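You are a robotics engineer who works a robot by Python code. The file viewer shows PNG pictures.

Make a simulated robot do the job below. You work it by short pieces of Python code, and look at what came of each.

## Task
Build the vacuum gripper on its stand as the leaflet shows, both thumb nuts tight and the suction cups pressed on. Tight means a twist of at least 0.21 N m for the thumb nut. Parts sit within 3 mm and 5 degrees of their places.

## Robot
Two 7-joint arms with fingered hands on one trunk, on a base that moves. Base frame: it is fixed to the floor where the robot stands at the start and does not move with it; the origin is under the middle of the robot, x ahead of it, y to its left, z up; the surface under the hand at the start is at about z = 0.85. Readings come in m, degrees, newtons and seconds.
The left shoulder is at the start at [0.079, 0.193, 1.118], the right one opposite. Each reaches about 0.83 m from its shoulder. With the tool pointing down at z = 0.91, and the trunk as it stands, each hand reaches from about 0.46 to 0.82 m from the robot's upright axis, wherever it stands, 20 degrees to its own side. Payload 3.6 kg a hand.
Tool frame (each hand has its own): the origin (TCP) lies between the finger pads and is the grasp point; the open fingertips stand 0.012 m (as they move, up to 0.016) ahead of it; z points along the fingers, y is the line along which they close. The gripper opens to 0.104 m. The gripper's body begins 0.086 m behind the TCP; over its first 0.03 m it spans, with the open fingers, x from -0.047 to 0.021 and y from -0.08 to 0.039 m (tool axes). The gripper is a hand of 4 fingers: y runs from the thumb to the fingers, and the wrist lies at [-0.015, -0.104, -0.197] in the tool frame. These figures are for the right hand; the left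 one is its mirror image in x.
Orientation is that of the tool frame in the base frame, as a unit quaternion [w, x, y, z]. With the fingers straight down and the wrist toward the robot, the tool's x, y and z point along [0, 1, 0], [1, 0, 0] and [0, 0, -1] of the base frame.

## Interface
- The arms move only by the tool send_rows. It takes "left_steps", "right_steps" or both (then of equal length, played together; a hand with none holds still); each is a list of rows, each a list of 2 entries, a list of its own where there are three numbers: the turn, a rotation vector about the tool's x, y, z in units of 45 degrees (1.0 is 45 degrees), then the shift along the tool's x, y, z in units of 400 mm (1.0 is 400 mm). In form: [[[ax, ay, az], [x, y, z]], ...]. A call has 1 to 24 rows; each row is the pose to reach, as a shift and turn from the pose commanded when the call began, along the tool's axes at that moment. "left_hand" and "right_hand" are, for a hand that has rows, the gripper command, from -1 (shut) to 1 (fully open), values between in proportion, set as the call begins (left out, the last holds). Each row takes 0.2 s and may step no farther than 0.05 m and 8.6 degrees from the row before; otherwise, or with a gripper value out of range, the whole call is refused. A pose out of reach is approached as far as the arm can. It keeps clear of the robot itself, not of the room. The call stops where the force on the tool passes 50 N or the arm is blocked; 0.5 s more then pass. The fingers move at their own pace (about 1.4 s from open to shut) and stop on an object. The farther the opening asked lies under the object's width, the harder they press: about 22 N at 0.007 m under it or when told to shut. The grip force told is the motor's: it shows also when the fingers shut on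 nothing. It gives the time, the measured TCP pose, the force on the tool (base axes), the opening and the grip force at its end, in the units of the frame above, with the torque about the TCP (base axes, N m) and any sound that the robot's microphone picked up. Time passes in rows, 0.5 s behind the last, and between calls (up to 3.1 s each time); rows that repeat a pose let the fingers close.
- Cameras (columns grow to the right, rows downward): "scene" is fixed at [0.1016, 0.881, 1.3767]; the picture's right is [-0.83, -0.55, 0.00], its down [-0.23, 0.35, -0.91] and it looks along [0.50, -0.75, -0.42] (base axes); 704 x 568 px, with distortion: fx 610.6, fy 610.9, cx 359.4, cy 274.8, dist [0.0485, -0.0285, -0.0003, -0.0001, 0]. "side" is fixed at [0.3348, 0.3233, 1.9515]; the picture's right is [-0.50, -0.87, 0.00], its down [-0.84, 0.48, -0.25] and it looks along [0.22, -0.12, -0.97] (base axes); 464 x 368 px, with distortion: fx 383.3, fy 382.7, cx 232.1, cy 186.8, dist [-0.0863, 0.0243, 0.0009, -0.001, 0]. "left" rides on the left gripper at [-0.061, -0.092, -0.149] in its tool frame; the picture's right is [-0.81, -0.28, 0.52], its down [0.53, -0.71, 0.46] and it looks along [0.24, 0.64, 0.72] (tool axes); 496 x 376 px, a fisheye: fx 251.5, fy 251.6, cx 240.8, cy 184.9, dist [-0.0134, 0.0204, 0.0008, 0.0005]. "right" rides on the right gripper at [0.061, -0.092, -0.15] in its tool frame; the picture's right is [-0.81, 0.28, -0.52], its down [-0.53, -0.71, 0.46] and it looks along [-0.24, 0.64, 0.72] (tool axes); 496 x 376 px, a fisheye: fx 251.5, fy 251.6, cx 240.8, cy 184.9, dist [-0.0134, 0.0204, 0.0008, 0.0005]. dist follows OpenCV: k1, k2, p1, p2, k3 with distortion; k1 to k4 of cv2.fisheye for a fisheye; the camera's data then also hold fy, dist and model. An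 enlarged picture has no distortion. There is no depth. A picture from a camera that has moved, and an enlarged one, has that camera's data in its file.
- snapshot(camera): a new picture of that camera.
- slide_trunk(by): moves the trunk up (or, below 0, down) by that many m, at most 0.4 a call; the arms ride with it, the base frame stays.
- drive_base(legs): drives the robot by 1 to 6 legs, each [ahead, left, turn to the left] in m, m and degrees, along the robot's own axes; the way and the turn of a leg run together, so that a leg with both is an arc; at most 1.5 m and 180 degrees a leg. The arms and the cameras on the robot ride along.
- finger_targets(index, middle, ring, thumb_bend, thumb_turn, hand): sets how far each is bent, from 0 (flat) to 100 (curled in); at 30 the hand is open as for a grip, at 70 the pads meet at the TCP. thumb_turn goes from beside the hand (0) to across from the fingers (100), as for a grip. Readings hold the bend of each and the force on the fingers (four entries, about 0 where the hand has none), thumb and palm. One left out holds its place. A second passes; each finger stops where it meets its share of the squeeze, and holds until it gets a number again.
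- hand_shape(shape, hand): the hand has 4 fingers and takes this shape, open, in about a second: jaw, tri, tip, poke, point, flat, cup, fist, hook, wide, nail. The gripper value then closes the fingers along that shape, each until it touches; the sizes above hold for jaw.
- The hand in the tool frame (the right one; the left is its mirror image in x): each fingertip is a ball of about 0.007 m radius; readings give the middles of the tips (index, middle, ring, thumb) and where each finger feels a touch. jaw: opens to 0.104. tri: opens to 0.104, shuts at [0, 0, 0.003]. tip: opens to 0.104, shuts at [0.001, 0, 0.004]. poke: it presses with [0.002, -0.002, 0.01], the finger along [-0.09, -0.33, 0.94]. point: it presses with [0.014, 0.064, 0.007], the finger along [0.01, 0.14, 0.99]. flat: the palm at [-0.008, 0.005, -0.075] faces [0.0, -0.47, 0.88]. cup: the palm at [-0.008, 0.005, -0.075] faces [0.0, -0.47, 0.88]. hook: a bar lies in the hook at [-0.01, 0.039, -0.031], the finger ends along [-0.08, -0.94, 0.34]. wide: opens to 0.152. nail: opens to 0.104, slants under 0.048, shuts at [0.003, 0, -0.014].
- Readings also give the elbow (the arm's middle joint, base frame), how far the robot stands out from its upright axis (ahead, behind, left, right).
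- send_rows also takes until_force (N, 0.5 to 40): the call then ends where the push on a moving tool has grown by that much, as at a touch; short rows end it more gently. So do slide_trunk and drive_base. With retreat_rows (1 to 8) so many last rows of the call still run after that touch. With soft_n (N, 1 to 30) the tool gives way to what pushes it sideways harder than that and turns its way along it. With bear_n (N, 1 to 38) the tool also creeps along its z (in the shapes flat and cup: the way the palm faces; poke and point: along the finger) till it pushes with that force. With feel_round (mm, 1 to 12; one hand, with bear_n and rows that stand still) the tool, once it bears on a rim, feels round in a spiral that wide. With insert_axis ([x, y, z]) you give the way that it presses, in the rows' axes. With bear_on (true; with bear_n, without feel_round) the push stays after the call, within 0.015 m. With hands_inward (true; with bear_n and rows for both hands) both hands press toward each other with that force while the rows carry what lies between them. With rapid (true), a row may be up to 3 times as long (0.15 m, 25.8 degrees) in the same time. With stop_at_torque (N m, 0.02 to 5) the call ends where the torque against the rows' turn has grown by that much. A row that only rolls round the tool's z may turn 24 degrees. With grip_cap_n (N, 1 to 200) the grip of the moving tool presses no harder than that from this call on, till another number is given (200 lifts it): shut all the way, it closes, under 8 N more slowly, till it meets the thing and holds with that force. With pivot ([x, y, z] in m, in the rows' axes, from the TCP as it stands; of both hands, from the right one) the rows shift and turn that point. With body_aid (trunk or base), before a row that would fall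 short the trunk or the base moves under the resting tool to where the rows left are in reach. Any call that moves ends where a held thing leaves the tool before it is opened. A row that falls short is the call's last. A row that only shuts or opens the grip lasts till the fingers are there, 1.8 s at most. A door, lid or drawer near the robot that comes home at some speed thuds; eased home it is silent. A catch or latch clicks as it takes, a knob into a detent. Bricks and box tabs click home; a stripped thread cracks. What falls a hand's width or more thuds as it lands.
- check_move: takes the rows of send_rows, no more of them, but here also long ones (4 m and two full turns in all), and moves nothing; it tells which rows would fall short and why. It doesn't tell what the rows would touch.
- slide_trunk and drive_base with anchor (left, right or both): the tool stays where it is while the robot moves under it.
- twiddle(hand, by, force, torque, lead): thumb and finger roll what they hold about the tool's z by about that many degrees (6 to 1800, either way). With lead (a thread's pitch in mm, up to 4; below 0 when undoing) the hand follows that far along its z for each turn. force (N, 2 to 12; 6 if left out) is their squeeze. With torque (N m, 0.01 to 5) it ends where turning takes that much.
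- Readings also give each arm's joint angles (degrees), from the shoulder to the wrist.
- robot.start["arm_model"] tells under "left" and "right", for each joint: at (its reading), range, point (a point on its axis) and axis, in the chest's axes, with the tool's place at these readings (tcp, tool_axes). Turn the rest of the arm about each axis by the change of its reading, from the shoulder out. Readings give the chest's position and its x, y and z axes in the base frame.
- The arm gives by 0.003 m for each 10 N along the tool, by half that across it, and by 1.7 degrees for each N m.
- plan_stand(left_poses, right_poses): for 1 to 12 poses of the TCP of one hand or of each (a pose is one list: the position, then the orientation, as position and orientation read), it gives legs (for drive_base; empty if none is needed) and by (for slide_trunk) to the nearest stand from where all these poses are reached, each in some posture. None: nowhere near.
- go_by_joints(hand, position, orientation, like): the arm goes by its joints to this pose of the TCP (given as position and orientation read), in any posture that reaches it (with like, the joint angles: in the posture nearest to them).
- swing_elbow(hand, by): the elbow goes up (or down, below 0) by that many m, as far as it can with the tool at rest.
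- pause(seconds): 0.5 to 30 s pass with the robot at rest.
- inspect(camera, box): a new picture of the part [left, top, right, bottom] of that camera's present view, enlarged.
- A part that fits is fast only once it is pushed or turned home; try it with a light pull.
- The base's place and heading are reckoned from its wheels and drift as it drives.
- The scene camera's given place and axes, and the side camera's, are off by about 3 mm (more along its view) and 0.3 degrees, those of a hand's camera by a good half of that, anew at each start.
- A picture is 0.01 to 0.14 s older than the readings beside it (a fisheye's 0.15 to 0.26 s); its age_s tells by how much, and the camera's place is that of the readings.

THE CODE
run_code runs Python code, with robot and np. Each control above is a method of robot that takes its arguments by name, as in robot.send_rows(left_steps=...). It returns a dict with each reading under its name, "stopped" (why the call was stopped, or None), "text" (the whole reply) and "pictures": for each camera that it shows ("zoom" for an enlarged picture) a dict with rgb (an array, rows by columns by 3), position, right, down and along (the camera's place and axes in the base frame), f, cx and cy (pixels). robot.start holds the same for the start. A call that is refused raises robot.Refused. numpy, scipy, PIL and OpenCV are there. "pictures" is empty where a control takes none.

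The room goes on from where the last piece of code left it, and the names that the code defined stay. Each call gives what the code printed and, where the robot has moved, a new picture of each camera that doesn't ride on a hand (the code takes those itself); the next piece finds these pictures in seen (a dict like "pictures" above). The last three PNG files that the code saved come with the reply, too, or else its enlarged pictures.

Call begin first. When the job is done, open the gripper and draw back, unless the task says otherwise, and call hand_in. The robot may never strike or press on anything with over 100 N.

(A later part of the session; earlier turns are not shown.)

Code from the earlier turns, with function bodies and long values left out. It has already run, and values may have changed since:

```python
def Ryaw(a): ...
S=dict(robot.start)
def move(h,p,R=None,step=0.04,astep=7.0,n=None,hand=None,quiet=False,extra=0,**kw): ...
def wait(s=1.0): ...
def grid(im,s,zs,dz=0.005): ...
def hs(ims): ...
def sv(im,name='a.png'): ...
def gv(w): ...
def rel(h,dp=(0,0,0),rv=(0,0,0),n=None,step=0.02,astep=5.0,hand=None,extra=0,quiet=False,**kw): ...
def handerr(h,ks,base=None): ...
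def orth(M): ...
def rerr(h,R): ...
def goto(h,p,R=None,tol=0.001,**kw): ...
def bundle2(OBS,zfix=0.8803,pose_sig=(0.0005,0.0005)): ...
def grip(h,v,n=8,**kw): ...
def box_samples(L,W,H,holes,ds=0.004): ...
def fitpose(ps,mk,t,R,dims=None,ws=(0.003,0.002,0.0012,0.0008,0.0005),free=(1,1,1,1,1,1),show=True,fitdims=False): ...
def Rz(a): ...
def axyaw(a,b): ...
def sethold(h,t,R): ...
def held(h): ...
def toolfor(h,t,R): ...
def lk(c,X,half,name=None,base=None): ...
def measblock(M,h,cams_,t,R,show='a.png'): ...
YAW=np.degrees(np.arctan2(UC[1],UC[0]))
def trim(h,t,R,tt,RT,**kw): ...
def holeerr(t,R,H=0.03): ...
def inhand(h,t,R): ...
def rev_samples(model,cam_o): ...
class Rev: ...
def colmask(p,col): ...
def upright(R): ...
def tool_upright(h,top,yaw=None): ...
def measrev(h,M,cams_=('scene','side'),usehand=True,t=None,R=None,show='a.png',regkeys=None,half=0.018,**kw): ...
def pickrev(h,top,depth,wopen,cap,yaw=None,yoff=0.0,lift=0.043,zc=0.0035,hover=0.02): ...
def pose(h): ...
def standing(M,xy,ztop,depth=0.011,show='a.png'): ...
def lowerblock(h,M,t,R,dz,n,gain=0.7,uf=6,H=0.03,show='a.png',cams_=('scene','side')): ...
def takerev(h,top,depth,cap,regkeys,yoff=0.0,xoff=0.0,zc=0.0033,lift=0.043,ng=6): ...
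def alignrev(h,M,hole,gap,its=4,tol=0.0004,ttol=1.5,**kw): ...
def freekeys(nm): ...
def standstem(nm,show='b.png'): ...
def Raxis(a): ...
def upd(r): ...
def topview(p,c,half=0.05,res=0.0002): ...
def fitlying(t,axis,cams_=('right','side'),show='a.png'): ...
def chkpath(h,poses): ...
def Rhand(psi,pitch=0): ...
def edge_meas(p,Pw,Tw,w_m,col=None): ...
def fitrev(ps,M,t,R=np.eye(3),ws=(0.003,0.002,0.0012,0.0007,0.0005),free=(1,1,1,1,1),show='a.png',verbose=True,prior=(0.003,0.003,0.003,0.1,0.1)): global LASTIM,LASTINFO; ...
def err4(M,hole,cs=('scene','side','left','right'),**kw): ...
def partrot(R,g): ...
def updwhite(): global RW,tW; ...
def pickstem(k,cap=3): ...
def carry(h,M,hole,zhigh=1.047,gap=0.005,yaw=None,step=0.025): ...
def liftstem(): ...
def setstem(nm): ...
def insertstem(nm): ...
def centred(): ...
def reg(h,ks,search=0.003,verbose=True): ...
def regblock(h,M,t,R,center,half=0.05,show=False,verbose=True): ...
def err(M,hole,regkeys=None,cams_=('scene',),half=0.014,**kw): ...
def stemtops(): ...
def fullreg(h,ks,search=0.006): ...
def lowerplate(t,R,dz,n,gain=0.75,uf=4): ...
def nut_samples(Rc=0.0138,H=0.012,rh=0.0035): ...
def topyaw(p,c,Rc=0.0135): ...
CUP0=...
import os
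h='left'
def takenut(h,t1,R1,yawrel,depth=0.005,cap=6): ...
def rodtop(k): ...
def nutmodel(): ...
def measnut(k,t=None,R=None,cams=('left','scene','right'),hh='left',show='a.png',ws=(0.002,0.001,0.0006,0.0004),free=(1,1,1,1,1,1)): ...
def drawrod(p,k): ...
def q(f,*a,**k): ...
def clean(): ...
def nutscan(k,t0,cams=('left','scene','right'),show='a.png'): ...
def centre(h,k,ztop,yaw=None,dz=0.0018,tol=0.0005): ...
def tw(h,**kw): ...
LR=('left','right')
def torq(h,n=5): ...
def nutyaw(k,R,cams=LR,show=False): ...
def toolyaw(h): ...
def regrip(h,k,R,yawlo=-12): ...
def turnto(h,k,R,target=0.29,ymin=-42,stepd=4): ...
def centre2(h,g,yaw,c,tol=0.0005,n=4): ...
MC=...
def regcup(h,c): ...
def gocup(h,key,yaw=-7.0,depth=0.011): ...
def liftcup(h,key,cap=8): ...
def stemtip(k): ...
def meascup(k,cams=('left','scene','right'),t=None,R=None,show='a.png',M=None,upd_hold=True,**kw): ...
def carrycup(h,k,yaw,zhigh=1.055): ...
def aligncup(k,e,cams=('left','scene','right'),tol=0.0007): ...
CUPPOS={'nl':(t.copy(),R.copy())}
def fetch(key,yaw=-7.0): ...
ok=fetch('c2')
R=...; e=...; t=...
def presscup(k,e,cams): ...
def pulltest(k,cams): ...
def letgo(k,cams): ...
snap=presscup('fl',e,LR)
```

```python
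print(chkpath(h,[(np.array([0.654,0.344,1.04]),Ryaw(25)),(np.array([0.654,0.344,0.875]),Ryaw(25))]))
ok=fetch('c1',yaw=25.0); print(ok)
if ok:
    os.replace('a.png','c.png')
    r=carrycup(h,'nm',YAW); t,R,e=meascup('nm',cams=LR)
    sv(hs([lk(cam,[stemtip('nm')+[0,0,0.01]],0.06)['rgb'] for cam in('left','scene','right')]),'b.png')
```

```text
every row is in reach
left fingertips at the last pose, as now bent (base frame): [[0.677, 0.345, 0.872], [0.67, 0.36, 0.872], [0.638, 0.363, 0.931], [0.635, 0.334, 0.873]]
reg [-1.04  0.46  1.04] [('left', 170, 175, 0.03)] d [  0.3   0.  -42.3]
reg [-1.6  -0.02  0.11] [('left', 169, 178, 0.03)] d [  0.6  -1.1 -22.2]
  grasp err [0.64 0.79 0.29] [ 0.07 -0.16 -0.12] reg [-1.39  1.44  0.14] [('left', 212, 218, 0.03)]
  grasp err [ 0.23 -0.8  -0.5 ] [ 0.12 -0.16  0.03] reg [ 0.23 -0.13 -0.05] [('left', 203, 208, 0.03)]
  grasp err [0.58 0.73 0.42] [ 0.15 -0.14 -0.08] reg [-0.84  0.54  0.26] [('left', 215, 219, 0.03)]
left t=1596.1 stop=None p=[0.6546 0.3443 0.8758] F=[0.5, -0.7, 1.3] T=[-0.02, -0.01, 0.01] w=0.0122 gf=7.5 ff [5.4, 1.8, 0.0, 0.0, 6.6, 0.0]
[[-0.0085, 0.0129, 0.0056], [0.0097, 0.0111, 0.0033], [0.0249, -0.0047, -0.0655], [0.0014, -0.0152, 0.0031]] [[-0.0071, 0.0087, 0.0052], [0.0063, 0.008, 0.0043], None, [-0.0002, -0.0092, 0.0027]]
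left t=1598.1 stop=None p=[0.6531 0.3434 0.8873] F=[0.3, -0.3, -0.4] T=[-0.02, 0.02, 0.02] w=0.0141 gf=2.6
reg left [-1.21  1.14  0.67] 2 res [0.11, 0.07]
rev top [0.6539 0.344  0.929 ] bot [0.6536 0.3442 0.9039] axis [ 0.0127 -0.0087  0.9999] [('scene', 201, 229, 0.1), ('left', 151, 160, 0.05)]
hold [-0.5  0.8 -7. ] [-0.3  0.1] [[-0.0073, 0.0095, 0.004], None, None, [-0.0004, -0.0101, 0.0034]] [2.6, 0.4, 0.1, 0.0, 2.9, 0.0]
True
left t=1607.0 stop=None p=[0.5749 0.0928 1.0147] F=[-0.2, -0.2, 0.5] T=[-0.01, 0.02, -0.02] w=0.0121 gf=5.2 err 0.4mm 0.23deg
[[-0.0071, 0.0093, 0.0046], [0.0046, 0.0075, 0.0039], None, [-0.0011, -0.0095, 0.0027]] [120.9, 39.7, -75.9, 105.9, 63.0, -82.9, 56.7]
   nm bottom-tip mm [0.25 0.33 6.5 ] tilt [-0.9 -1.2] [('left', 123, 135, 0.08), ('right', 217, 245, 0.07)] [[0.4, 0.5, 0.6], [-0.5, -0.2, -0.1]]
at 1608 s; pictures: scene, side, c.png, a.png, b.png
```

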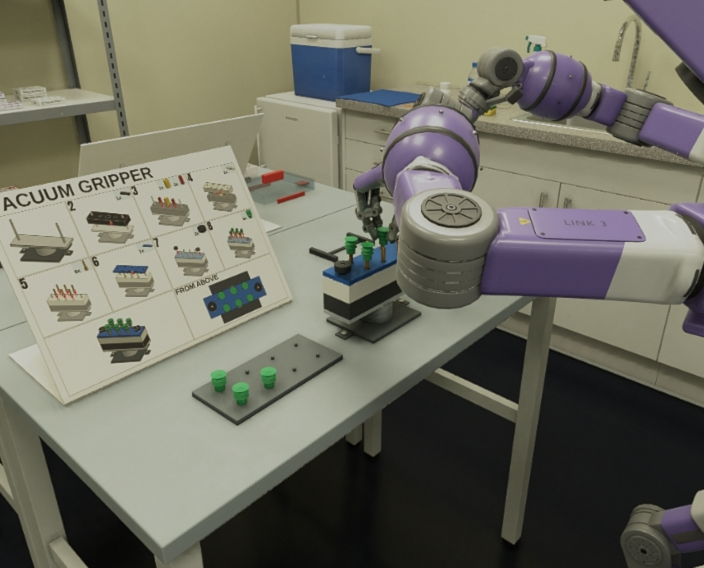

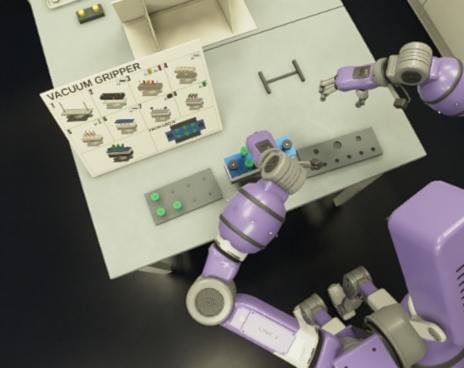

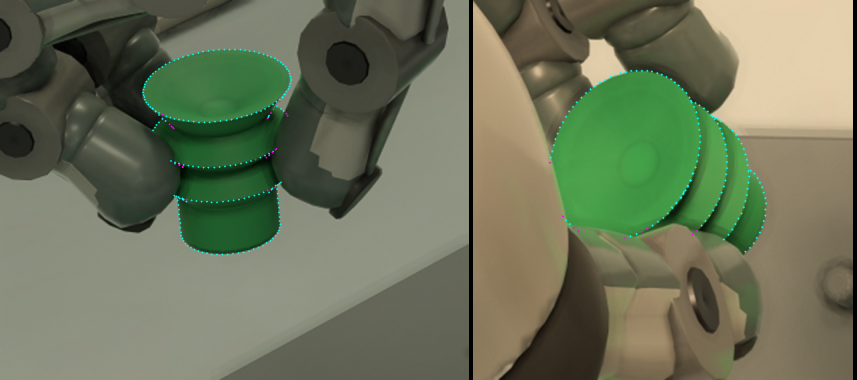

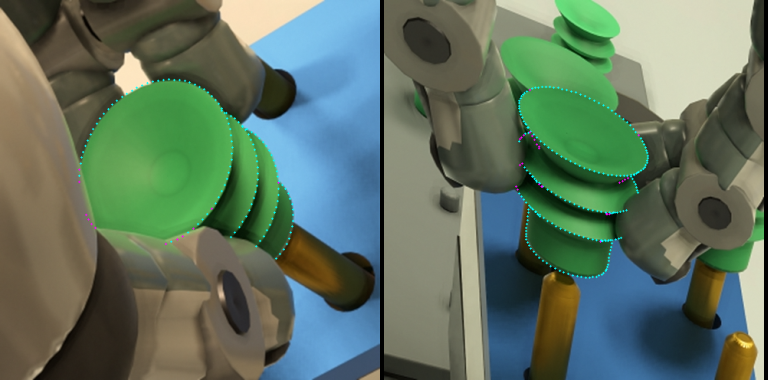

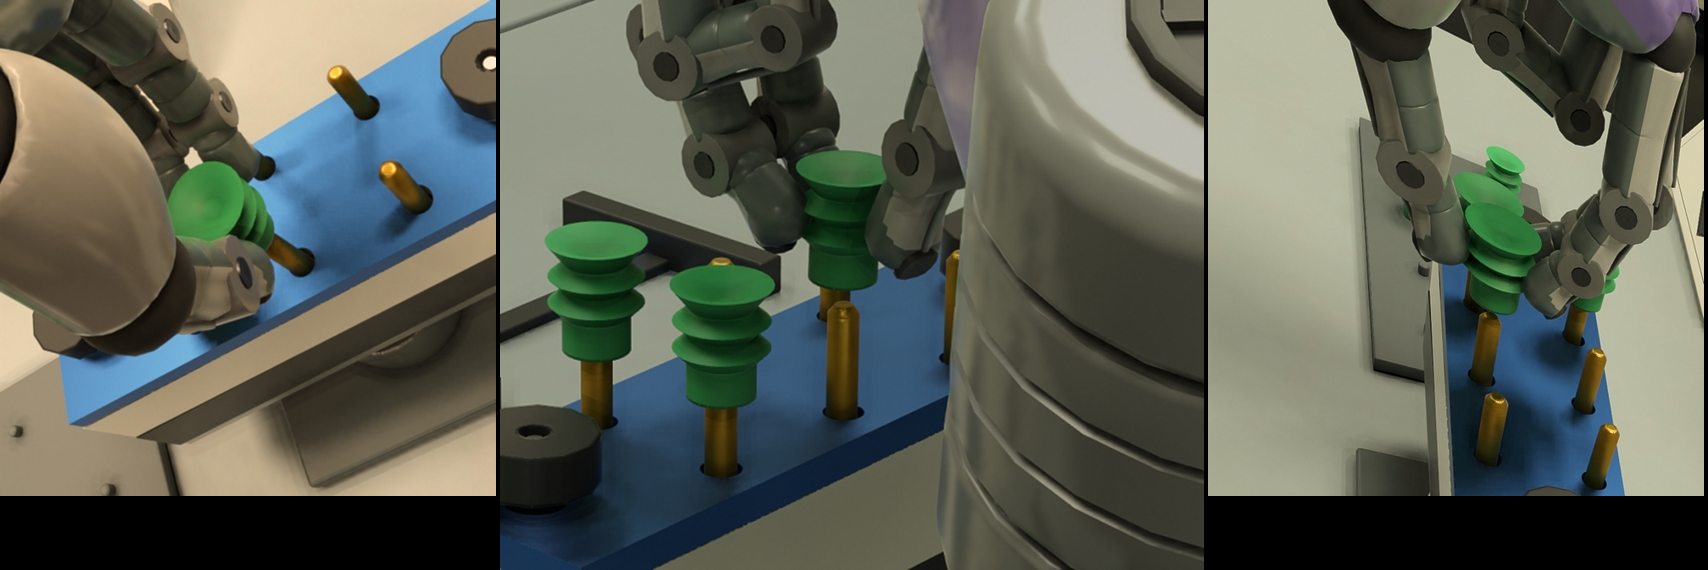

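```python
C3=('left','scene','right')
snap=presscup('nm',e,C3); print('snap',snap)
if snap: pulltest('nm',C3); letgo('nm',C3)
```

```text
nm bottom-tip mm [ 0.41 -0.   -0.12] tilt [-0.8 -0.9] [('left', 120, 136, 0.05), ('scene', 142, 167, 0.11), ('right', 212, 248, 0.11)] [[-0.6, 0.1, -0.8], [-0.5, -0.1, -0.2]]
left t=1611.8 stop=None p=[0.5742 0.0928 1.0052] F=[-0.8, 0.6, -0.7] T=[-0.02, 0.0, 0.01] w=0.0102 gf=4.6
   nm bottom-tip mm [-0.4   0.62 -4.35] tilt [ 1.1 -2.1] [('left', 76, 113, 0.14), ('scene', 106, 140, 0.11), ('right', 96, 193, 0.2)] [[0.2, 0.3, 1.1], [-0.6, -0.4, 0.2]]
[-0.29, 0.31, 0.25] 0.0088
HEARD snap 1614.9
left t=1614.9 stop=stopped in row 8 (left hand): the force on the tool changed by as much as was asked; the commanded pose now lies on the row's line, as far along as the tool got p=[0.5743 0.0927 1.0024] F=[-1.0, -1.1, 1.0] T=[-0.06, -0.01, 0.01] w=0.007 gf=7.3 SOUND [('heard', 'snap')]
   nm bottom-tip mm [ 0.8   0.43 -8.  ] tilt [ 0.9 -0.1] [('left', 101, 114, 0.05), ('scene', 113, 141, 0.08), ('right', 151, 168, 0.07)] [[0.1, -0.2, 0.4], [-0.6, -0.1, -0.2]]
[-0.39, -0.59, 0.89] 0.0071
snap True
pull [-0.42, -0.97, -1.21] 2
   nm bottom-tip mm [-0.09  0.79 -7.64] tilt [-0.8  1.2] [('left', 104, 111, 0.07), ('scene', 115, 133, 0.08), ('right', 157, 177, 0.11)] [[0.4, -0.2, 0.0], [-0.5, -0.1, -0.3]]
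left t=1621.6 stop=None p=[0.5757 0.0921 1.0008] F=[-0.6, 0.1, 0.2] T=[0.04, 0.02, 0.03] w=0.0271 gf=0.1 ff [0.1, 0.0, 0.1, 0.0, 0.0, 0.0]
[[-0.0083, 0.021, 0.0043], [0.0087, 0.0214, 0.0039], [0.0254, -0.0078, -0.0558], [0.0, -0.021, 0.0031]] None
left t=1624.1 stop=None p=[0.5748 0.0934 1.0231] F=[0.2, 0.0, 0.4] T=[-0.01, 0.01, -0.01] w=0.0271 gf=0.1
   nm bottom-tip mm [ 0.35  0.25 -8.01] tilt [-0.1  0.2] [('left', 159, 165, 0.05), ('scene', 259, 288, 0.1), ('right', 208, 282, 0.15)] [[0.1, 0.2, 0.4], [-0.6, -0.4, -0.0]]
at 1625 s; pictures: scene, side, a.png
```

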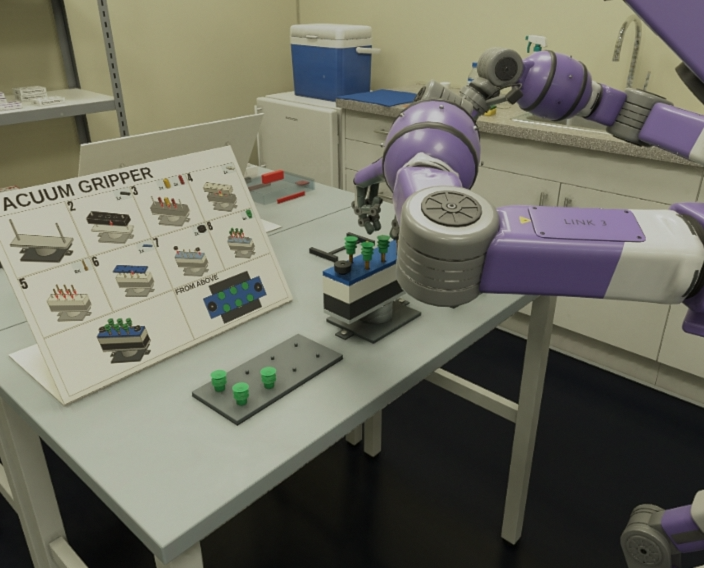

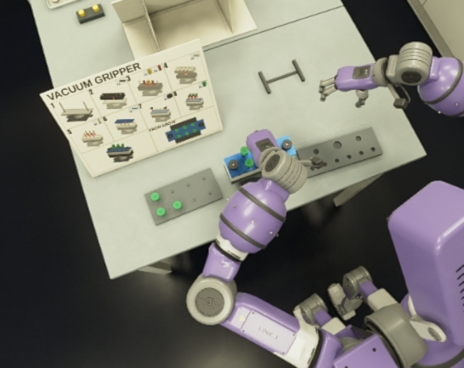

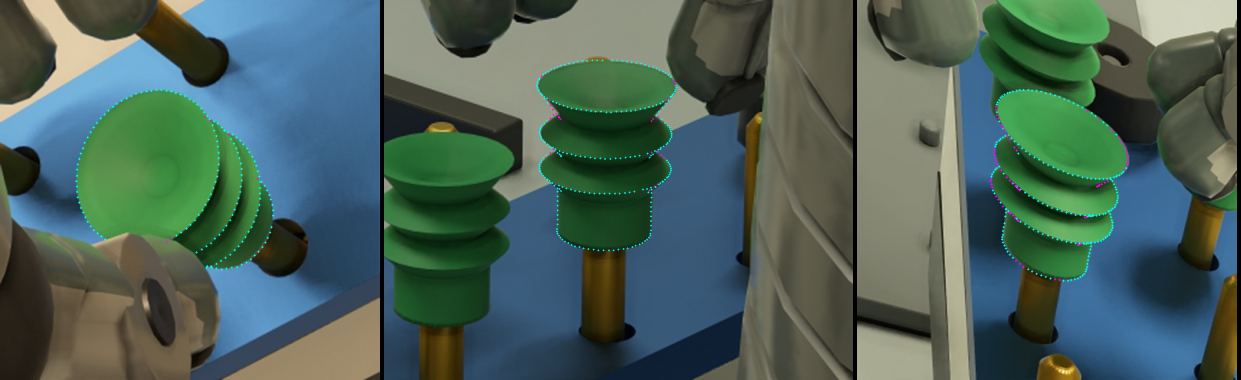

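```python
ok=fetch('c5',yaw=-7.0); print(ok)
if ok:
    os.replace('a.png','c.png')
    r=carrycup(h,'fm',-55); t,R,e=meascup('fm',cams=LR)
    sv(hs([lk(cam,[stemtip('fm')+[0,0,0.01]],0.06)['rgb'] for cam in('left','scene','right')]),'b.png')
```

```text
left t=1627.9 stop=None p=[0.6082 0.3479 1.0379] F=[0.0, -0.1, 0.4] T=[-0.02, 0.02, 0.01] w=0.0284 gf=0.0 err 3.2mm 0.56deg
reg [-0.61  0.85 -0.04] [('left', 182, 185, 0.03)] d [  1.2  -1.1 -44.5]
reg [-2.33  1.16  0.18] [('left', 159, 166, 0.03)] d [ -0.7   0.1 -22.9]
  grasp err [1.01 0.73 0.02] [0.   0.14 0.  ] reg [-1.36 -0.15 -0.06] [('left', 200, 207, 0.03)]
  grasp err [0.15 0.24 0.22] [-0.06  0.11 -0.02] reg [-0.34 -0.14 -0.17] [('left', 210, 215, 0.03)]
left t=1638.1 stop=None p=[0.6073 0.3494 0.8765] F=[0.0, 0.7, 0.1] T=[0.01, -0.02, -0.01] w=0.0119 gf=6.7 ff [4.8, 2.3, 0.1, 0.0, 6.5, 0.0]
[[-0.009, 0.0135, 0.0055], [0.0089, 0.0128, 0.0039], [0.0252, -0.0037, -0.0646], [0.0002, -0.0155, 0.0027]] [[-0.0058, 0.0085, 0.0055], [0.0063, 0.0075, 0.0034], None, [-0.002, -0.0107, 0.0021]]
left t=1640.0 stop=None p=[0.606  0.349  0.8881] F=[0.3, -0.2, -0.4] T=[-0.03, 0.01, -0.02] w=0.0111 gf=7.0
reg left [0. 0. 0.] 0 res []
rev top [0.6063 0.3495 0.93  ] bot [0.6062 0.3504 0.905 ] axis [ 0.0061 -0.036   0.9993] [('scene', 138, 166, 0.08), ('left', 123, 141, 0.09)]
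hold [-1.   0.3 -6.8] [-2.   0.5] [[-0.0071, 0.0083, 0.0051], [0.0058, 0.0084, 0.0028], None, [-0.0006, -0.0101, 0.0028]] [4.7, 2.7, 0.1, 0.1, 7.3, 0.0]
True
left t=1646.5 stop=None p=[0.6123 0.0866 1.0584] F=[0.5, 0.7, -0.1] T=[-0.03, 0.04, 0.01] w=0.0117 gf=6.9 err 3.4mm 0.32deg
left t=1649.0 stop=None p=[0.6102 0.0864 1.0135] F=[0.2, 0.1, -0.5] T=[0.04, -0.01, -0.01] w=0.0116 gf=7.4 err 2.1mm 0.30deg
[[-0.007, 0.0093, 0.0049], [0.0062, 0.008, 0.004], None, [0.0003, -0.0099, 0.0033]] [114.9, 35.4, -66.9, 80.7, 91.1, -72.2, -11.4]
   fm bottom-tip mm [-0.3  -0.69  3.86] tilt [0.2 0.9] [('left', 117, 143, 0.09), ('right', 109, 164, 0.15)] [[-0.6, -0.2, -0.3], [-0.6, -0.4, 0.0]]
at 1650 s; pictures: scene, side, c.png, a.png, b.png
```

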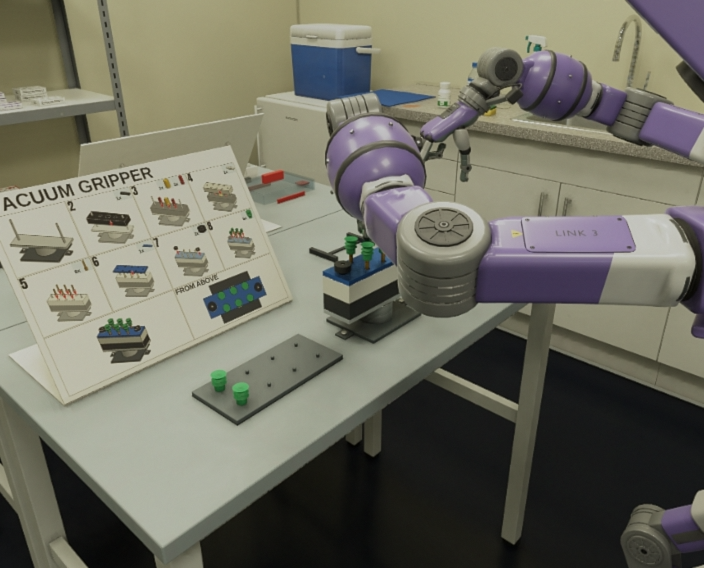

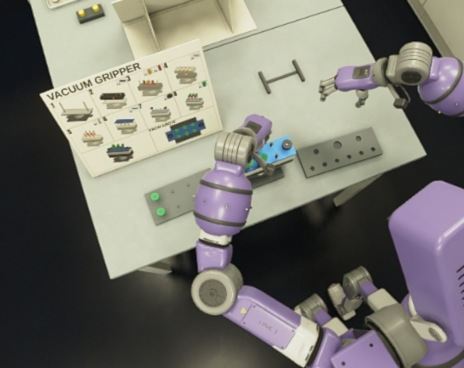

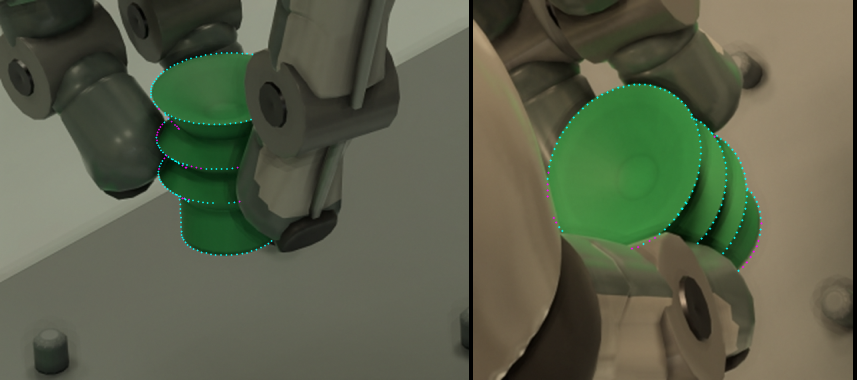

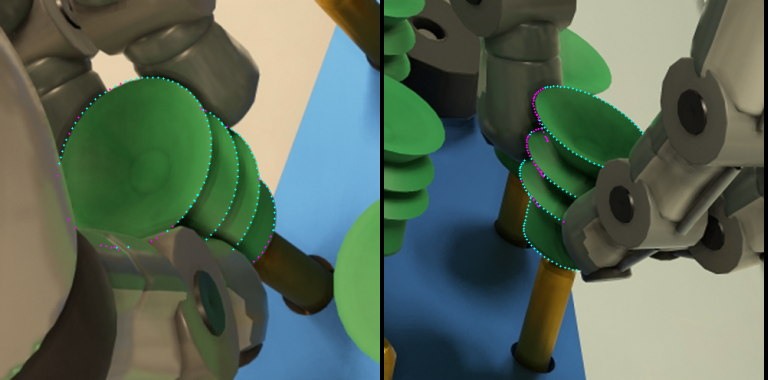

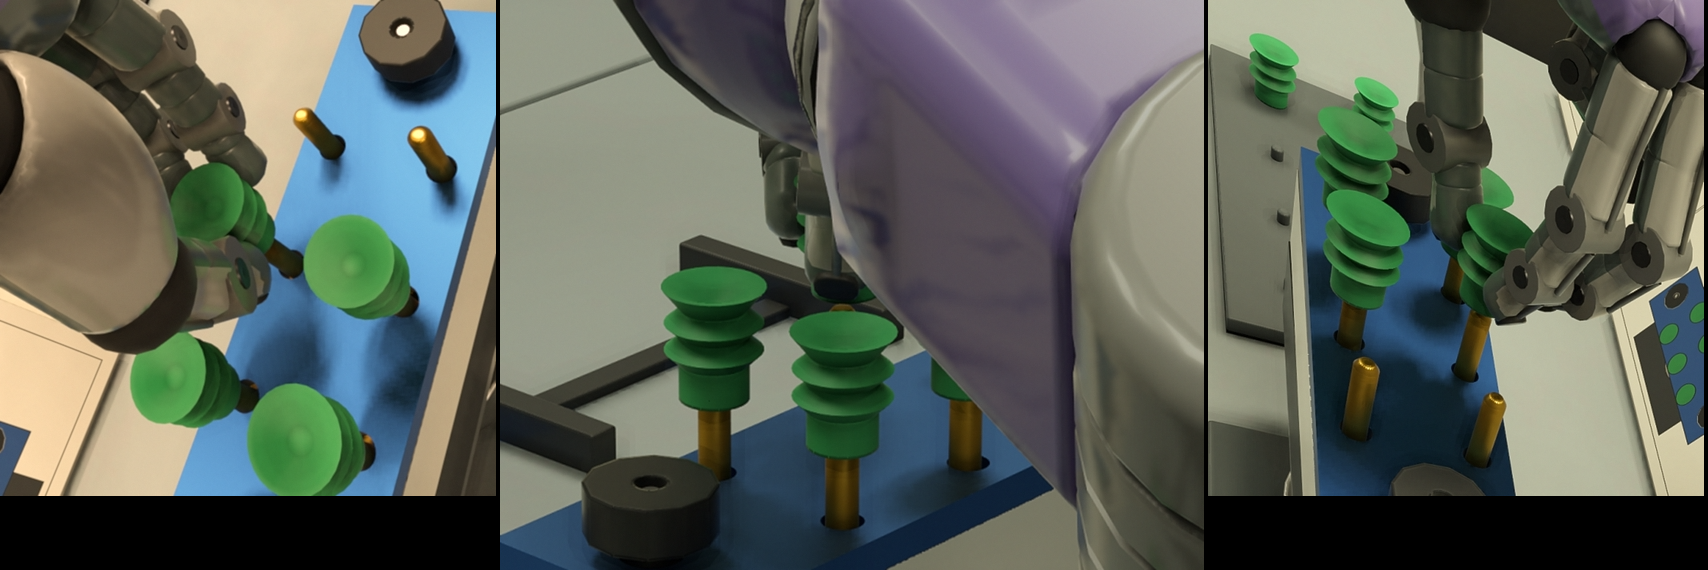

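```python
snap=presscup('fm',e,LR); print('snap',snap)
if snap: pulltest('fm',LR); letgo('fm',LR)
```

```text
fm bottom-tip mm [-0.04  0.85  1.67] tilt [0.7 0.5] [('left', 130, 149, 0.07), ('right', 145, 163, 0.07)] [[-0.3, 0.3, 0.6], [-0.6, -0.3, -0.1]]
   fm bottom-tip mm [-0.04  0.76  1.71] tilt [0.5 0.7] [('left', 126, 151, 0.1), ('right', 140, 163, 0.11)] [[-0.2, 0.3, 0.2], [-0.6, -0.4, 0.0]]
left t=1655.0 stop=None p=[0.611  0.0875 1.0041] F=[0.2, -0.5, 0.4] T=[0.01, -0.01, 0.02] w=0.0109 gf=6.4
   fm bottom-tip mm [ 0.09  0.76 -4.46] tilt [1.4 0.2] [('left', 125, 139, 0.07), ('right', 102, 153, 0.16)] [[-0.6, 0.1, -0.6], [-0.7, -0.5, 0.3]]
[0.08, 0.0, 0.19] 0.0108
HEARD snap 1657.5
left t=1657.5 stop=stopped in row 7 (left hand): the force on the tool changed by as much as was asked; the commanded pose now lies on the row's line, as far along as the tool got p=[0.6111 0.0872 1.0016] F=[0.2, -1.1, 3.1] T=[-0.03, -0.03, 0.02] w=0.0104 gf=7.6 SOUND [('heard', 'snap')]
   fm bottom-tip mm [ 0.1  1.2 -8. ] tilt [0.1 0. ] [('left', 105, 113, 0.05), ('right', 103, 130, 0.12)] [[0.2, 0.6, -0.7], [1.4, -0.6, 0.2]]
[0.45, -0.65, 2.5] 0.0104
snap True
pull [0.14, 0.22, -1.37] 3
   fm bottom-tip mm [ 0.43  2.21 -7.82] tilt [-1.5 -2.6] [('left', 82, 109, 0.09), ('right', 82, 118, 0.08)] [[0.6, -0.7, -0.6], [1.4, -0.8, 0.4]]
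left t=1664.8 stop=None p=[0.6112 0.0863 1.0024] F=[0.3, 0.0, -0.9] T=[-0.02, 0.0, 0.01] w=0.0271 gf=0.1 ff [0.0, 0.1, 0.0, 0.0, 0.0, 0.1]
[[-0.0088, 0.0202, 0.0042], [0.0091, 0.0209, 0.0026], [0.0245, -0.0066, -0.0552], [0.0006, -0.0213, 0.0027]] None
left t=1667.3 stop=None p=[0.6105 0.0867 1.0242] F=[0.4, 0.2, -0.2] T=[-0.01, 0.01, 0.0] w=0.0271 gf=0.0
   fm bottom-tip mm [ 0.23  0.55 -7.99] tilt [-0.1  0. ] [('left', 154, 158, 0.08), ('right', 239, 265, 0.07)] [[-0.3, -1.3, 0.8], [1.5, -0.5, 0.2]]
at 1668 s; pictures: scene, side, a.png
```

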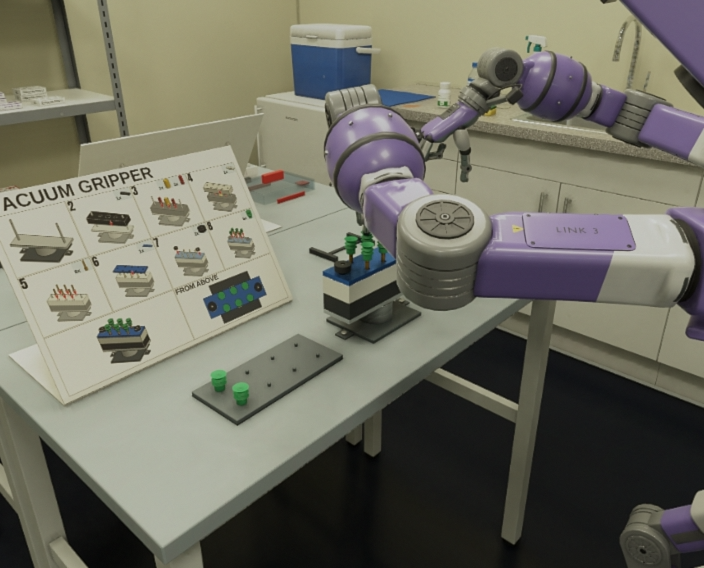

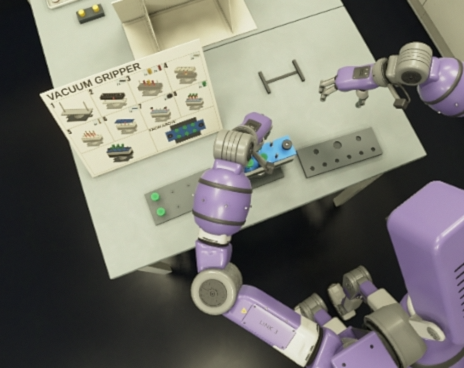

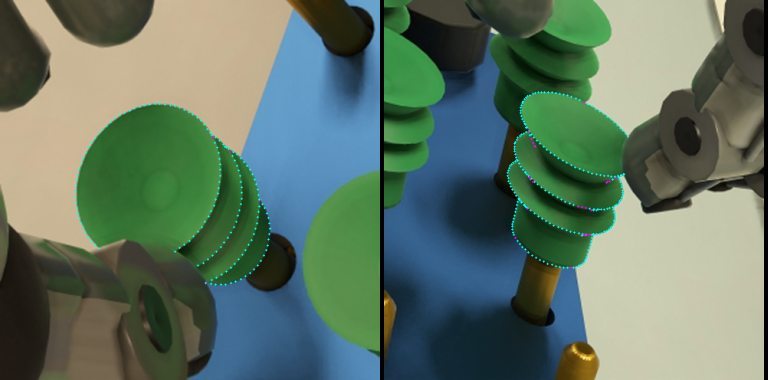

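```python
print(chkpath(h,[(np.array([0.66,0.394,1.04]),Ryaw(25)),(np.array([0.66,0.394,0.875]),Ryaw(25))]))
ok=fetch('c0',yaw=25.0); print(ok)
if ok:
    os.replace('a.png','c.png')
    r=carrycup(h,'nr',YAW-3); t,R,e=meascup('nr',cams=LR)
    sv(hs([lk(cam,[stemtip('nr')+[0,0,0.01]],0.06)['rgb'] for cam in('left','scene','right')]),'b.png')
```

```text
every row is in reach
left fingertips at the last pose, as now bent (base frame): [[0.682, 0.393, 0.869], [0.674, 0.409, 0.87], [0.642, 0.412, 0.929], [0.639, 0.383, 0.87]]
reg [-0.13  1.02 -0.71] [('left', 178, 184, 0.03)] d [ -0.3  -2.8 -41.2]
reg [-1.12 -0.39 -0.71] [('left', 174, 181, 0.03)] d [  0.9   0.9 -20.8]
  grasp err [ 0.53 -0.21 -0.12] [ 0.41 -0.03  0.14] reg [-0.56 -1.2  -0.7 ] [('left', 205, 211, 0.03)]
left t=1680.8 stop=None p=[0.6601 0.392  0.8756] F=[0.0, -0.5, 0.2] T=[-0.01, 0.0, 0.01] w=0.0136 gf=7.1 ff [4.5, 2.5, 0.0, 0.1, 7.1, 0.1]
[[-0.0088, 0.0125, 0.004], [0.0086, 0.0127, 0.0035], [0.0251, -0.0053, -0.065], [0.0013, -0.0147, 0.003]] [[-0.0069, 0.0087, 0.0042], [0.0051, 0.0086, 0.0034], None, [0.0002, -0.01, 0.0033]]
left t=1682.9 stop=None p=[0.6601 0.3942 0.8871] F=[-0.6, 0.8, 0.8] T=[-0.01, -0.02, -0.01] w=0.0136 gf=7.1
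reg left [-0.71  0.56  0.27] 1 res [0.03]
rev top [0.6607 0.3943 0.931 ] bot [0.6594 0.395  0.906 ] axis [ 0.0504 -0.0287  0.9983] [('scene', 213, 240, 0.05), ('left', 107, 143, 0.08)]
hold [-0.2  1.9 -7. ] [-2.3  2.1] [[-0.0067, 0.0088, 0.004], [0.0045, 0.0099, 0.0029], None, [-0.0001, -0.0085, 0.0024]] [5.1, 2.8, 0.1, 0.1, 7.1, 0.0]
True
left t=1690.1 stop=None p=[0.5653 0.0558 1.0576] F=[0.7, 0.7, 0.3] T=[0.0, -0.04, 0.03] w=0.0116 gf=7.1 err 3.4mm 0.25deg
left t=1692.7 stop=None p=[0.5685 0.0533 1.0156] F=[-0.2, 0.3, -0.3] T=[-0.03, 0.04, -0.04] w=0.0108 gf=7.1 err 1.5mm 0.16deg
[[-0.0082, 0.0089, 0.0037], [0.005, 0.0086, 0.0035], None, [0.0004, -0.0091, 0.0029]] [119.9, 35.9, -75.1, 107.0, 61.2, -81.9, 59.1]
   nr bottom-tip mm [ 0.64 -0.5   7.23] tilt [-0.7  0.3] [('left', 137, 148, 0.1), ('right', 208, 237, 0.07)] [[-0.3, -0.4, 0.8], [1.5, -1.0, 0.5]]
at 1694 s; pictures: scene, side, c.png, a.png, b.png
```

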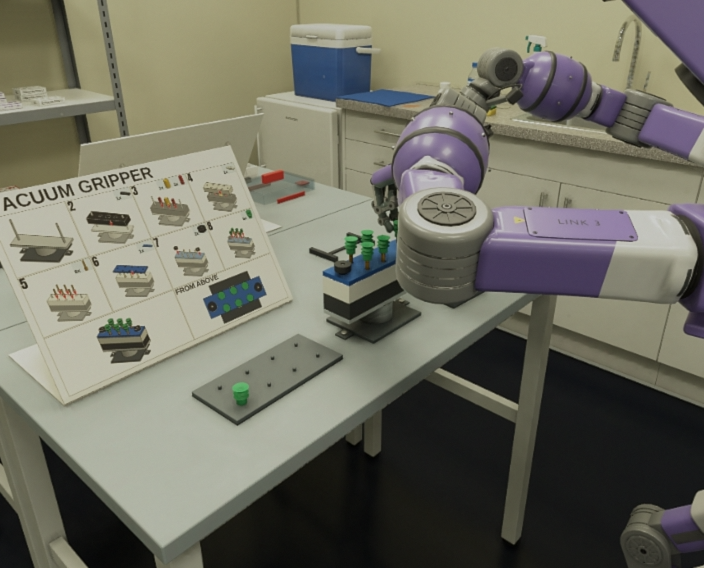

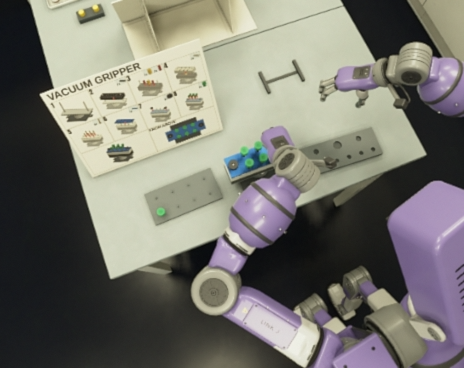

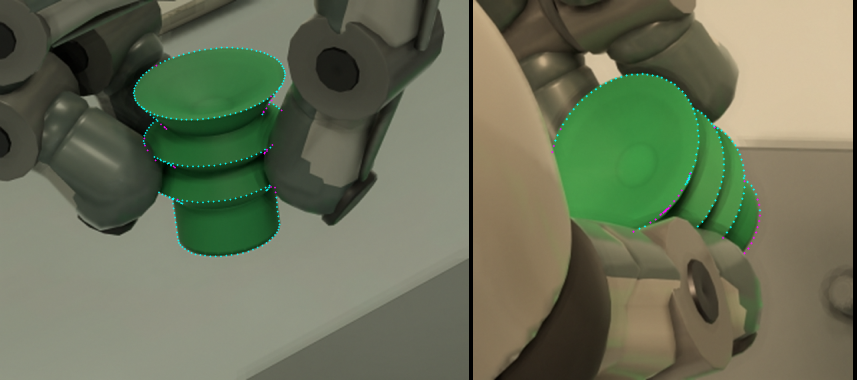

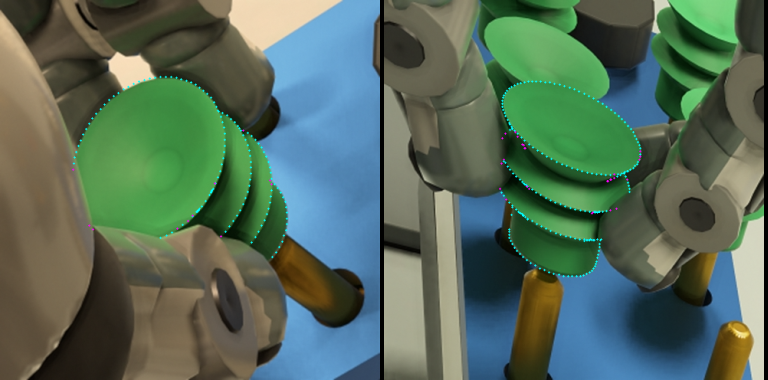

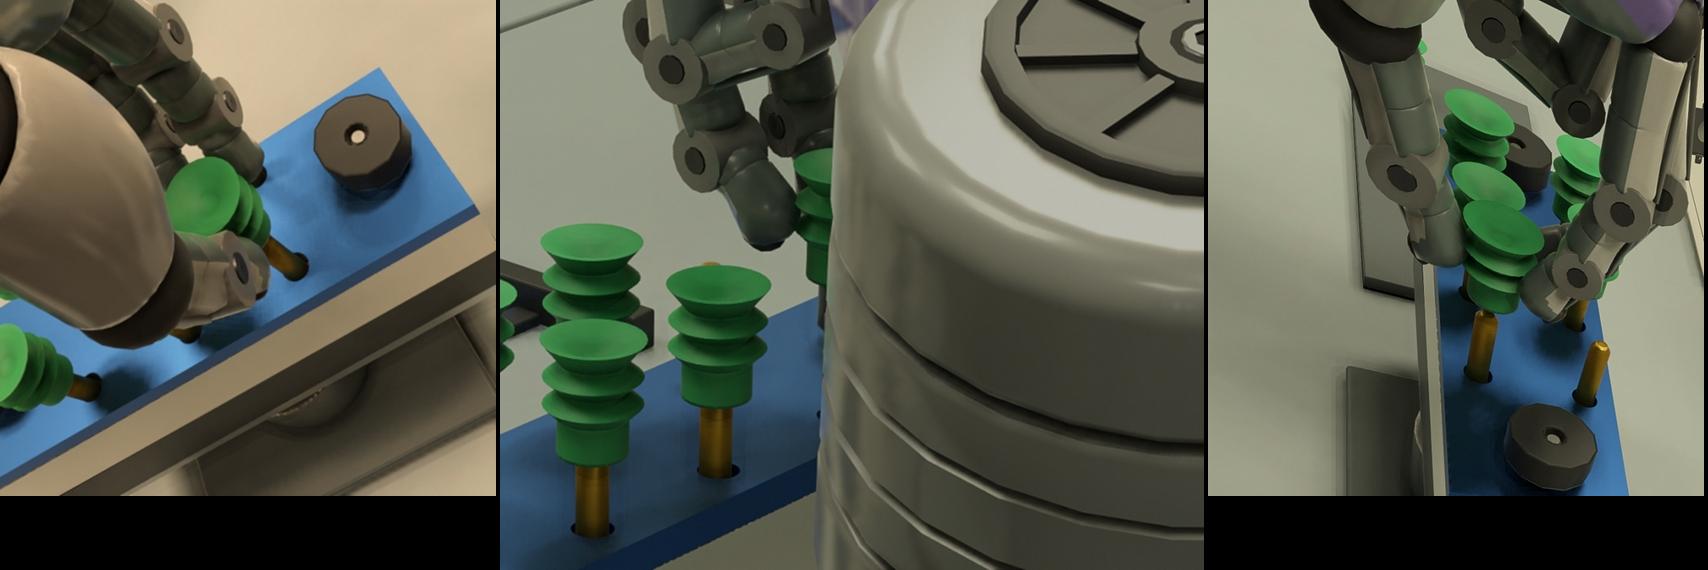

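```python
snap=presscup('nr',e,LR); print('snap',snap)
if snap: pulltest('nr',LR); letgo('nr',LR)
```

```text
nr bottom-tip mm [ 0.97 -1.72  1.49] tilt [-1.1  1.3] [('left', 79, 146, 0.19), ('right', 216, 242, 0.04)] [[0.2, -1.2, 0.3], [1.5, -1.1, 0.6]]
   nr bottom-tip mm [0.77 0.65 1.32] tilt [-1.1  1.4] [('left', 88, 146, 0.17), ('right', 220, 242, 0.07)] [[-0.3, -0.2, 0.4], [1.5, -1.1, 0.6]]
   nr bottom-tip mm [-0.56 -0.37  1.32] tilt [-1.1  1.4] [('left', 101, 144, 0.13), ('right', 211, 235, 0.06)] [[-0.2, -0.1, 1.4], [1.5, -1.0, 0.5]]
left t=1700.2 stop=None p=[0.5675 0.0531 1.0026] F=[0.0, -0.4, 0.7] T=[0.0, -0.01, 0.01] w=0.0117 gf=5.1
   nr bottom-tip mm [-1.02  4.52 -4.29] tilt [  0.  -12.8] [('left', 54, 93, 0.16), ('right', 84, 141, 0.15)] [[-0.4, 0.7, 1.4], [1.6, -0.9, 0.5]]
[-0.19, -0.1, -0.08] 0.0118
HEARD snap 1703.0
left t=1703.0 stop=stopped in row 8 (left hand): the force on the tool changed by as much as was asked; the commanded pose now lies on the row's line, as far along as the tool got p=[0.568  0.0529 1.    ] F=[0.4, -1.3, 1.8] T=[-0.02, 0.01, 0.02] w=0.0112 gf=6.4 SOUND [('heard', 'snap')]
   nr bottom-tip mm [-1.7  5.7 -6.8] tilt [  0.1 -14. ] [('left', 57, 88, 0.14), ('right', 72, 131, 0.17)] [[-0.2, 0.4, -0.5], [1.4, -0.7, 0.3]]
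[0.26, -0.27, 2.38] 0.0112
snap True
pull [0.26, -0.01, -1.34] 2
   nr bottom-tip mm [-1.63  5.82 -6.34] tilt [  0.8 -14.9] [('left', 59, 95, 0.15), ('right', 74, 119, 0.17)] [[-1.2, 1.0, -0.2], [1.4, -0.8, 0.2]]
left t=1709.1 stop=None p=[0.5667 0.0543 0.9994] F=[-0.2, 0.6, -0.7] T=[-0.02, -0.02, -0.02] w=0.0277 gf=0.1 ff [0.0, 0.0, 0.1, 0.0, 0.0, 0.0]
[[-0.0087, 0.0212, 0.0038], [0.0071, 0.0203, 0.0036], [0.0247, -0.0071, -0.055], [-0.0006, -0.0224, 0.0025]] None
left t=1711.7 stop=None p=[0.5666 0.0549 1.022 ] F=[0.1, 0.5, 0.2] T=[-0.01, 0.04, 0.04] w=0.0277 gf=0.0
   nr bottom-tip mm [ 0.33 -0.25 -7.97] tilt [-0.1 -0. ] [('left', 154, 178, 0.12), ('right', 260, 277, 0.05)] [[-0.5, 1.1, 0.1], [1.5, -0.9, 0.4]]
at 1713 s; pictures: scene, side, a.png
```

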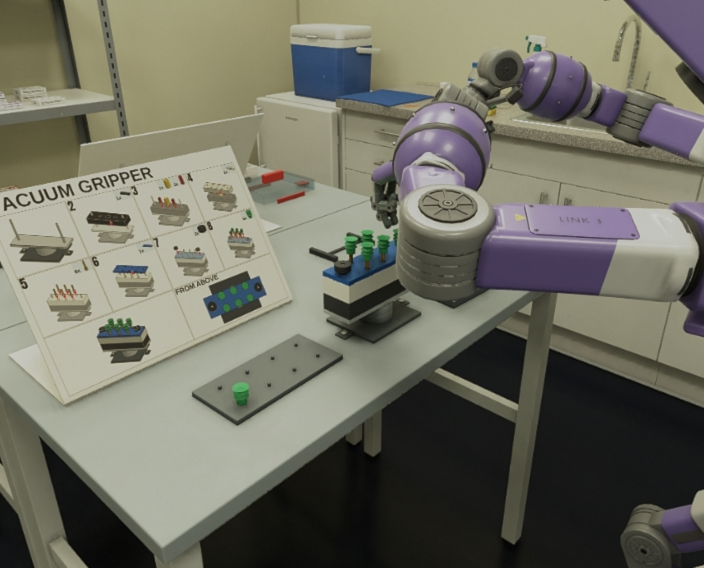

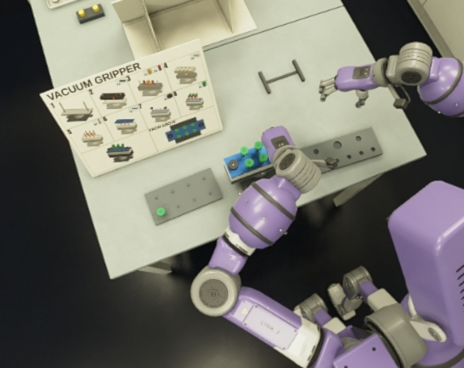

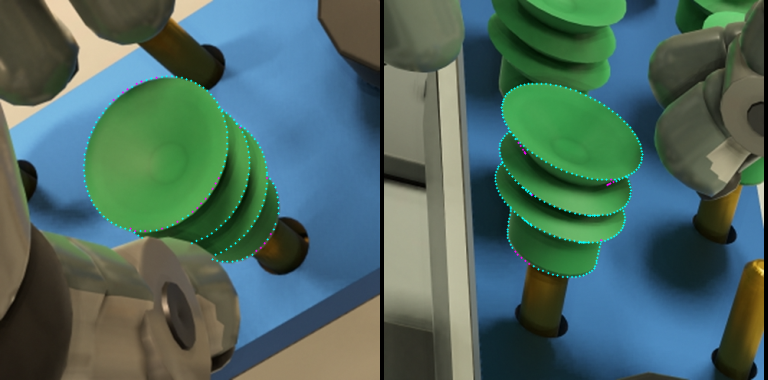

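```python
ok=fetch('c4',yaw=10.0); print(ok)
if ok:
    os.replace('a.png','c.png')
    r=carrycup(h,'fr',-55); t,R,e=meascup('fr',cams=LR)
    sv(hs([lk(cam,[stemtip('fr')+[0,0,0.01]],0.06)['rgb'] for cam in('left','scene','right')]),'b.png')
```

```text
left t=1716.0 stop=None p=[0.6126 0.3991 1.0367] F=[-1.3, 0.7, 0.0] T=[-0.01, -0.02, -0.03] w=0.029 gf=0.0 err 3.3mm 0.43deg
reg [-1.28 -0.05 -0.06] [('left', 169, 177, 0.03)] d [ -1.6  -0.9 -43.1]
reg [-0.08  0.5   0.38] [('left', 160, 167, 0.03)] d [ -0.1   0.9 -23. ]
  grasp err [-0.11  0.48 -0.61] [-0.01  0.24 -0.23] reg [-0.47 -0.31 -0.  ] [('left', 207, 216, 0.03)]
left t=1725.2 stop=None p=[0.6116 0.3994 0.8757] F=[-0.1, 0.6, 0.5] T=[0.03, -0.02, 0.0] w=0.0128 gf=6.9 ff [4.4, 2.1, 0.0, 0.1, 6.5, 0.0]
[[-0.0102, 0.0132, 0.0041], [0.0095, 0.0112, 0.0038], [0.0256, -0.0043, -0.0646], [-0.0001, -0.0157, 0.003]] [[-0.007, 0.0092, 0.0035], [0.006, 0.0083, 0.0033], None, [-0.0001, -0.0094, 0.0028]]
left t=1727.2 stop=None p=[0.6107 0.4007 0.8868] F=[0.0, -0.8, 0.0] T=[-0.01, -0.02, -0.02] w=0.013 gf=6.6
rev top [0.6128 0.399  0.9311] bot [0.6111 0.3996 0.9061] axis [ 0.0667 -0.025   0.9975] [('scene', 108, 169, 0.13), ('left', 72, 120, 0.14)]
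hold [-1.6  0.9 -8.4] [-2.1  3.4] [[-0.007, 0.0093, 0.0042], [0.0053, 0.0079, 0.0036], None, [-0.001, -0.0098, 0.0029]] [4.5, 2.4, 0.0, 0.1, 7.0, 0.0]
True
left t=1737.0 stop=None p=[0.6038 0.0471 1.013 ] F=[-0.9, -0.3, 0.1] T=[0.02, 0.03, 0.0] w=0.0132 gf=7.0 err 2.1mm 0.20deg
[[-0.0076, 0.0093, 0.0042], [0.0042, 0.0083, 0.0024], None, [-0.0013, -0.0095, 0.0033]] [113.1, 33.1, -65.5, 84.1, 87.8, -69.5, -6.3]
   fr bottom-tip mm [-1.04 -0.9   5.07] tilt [-1.3  3.9] [('left', 114, 147, 0.1), ('right', 120, 185, 0.14)] [[-0.8, 0.1, 1.2], [1.4, -0.7, 0.3]]
at 1738 s; pictures: scene, side, c.png, a.png, b.png
```

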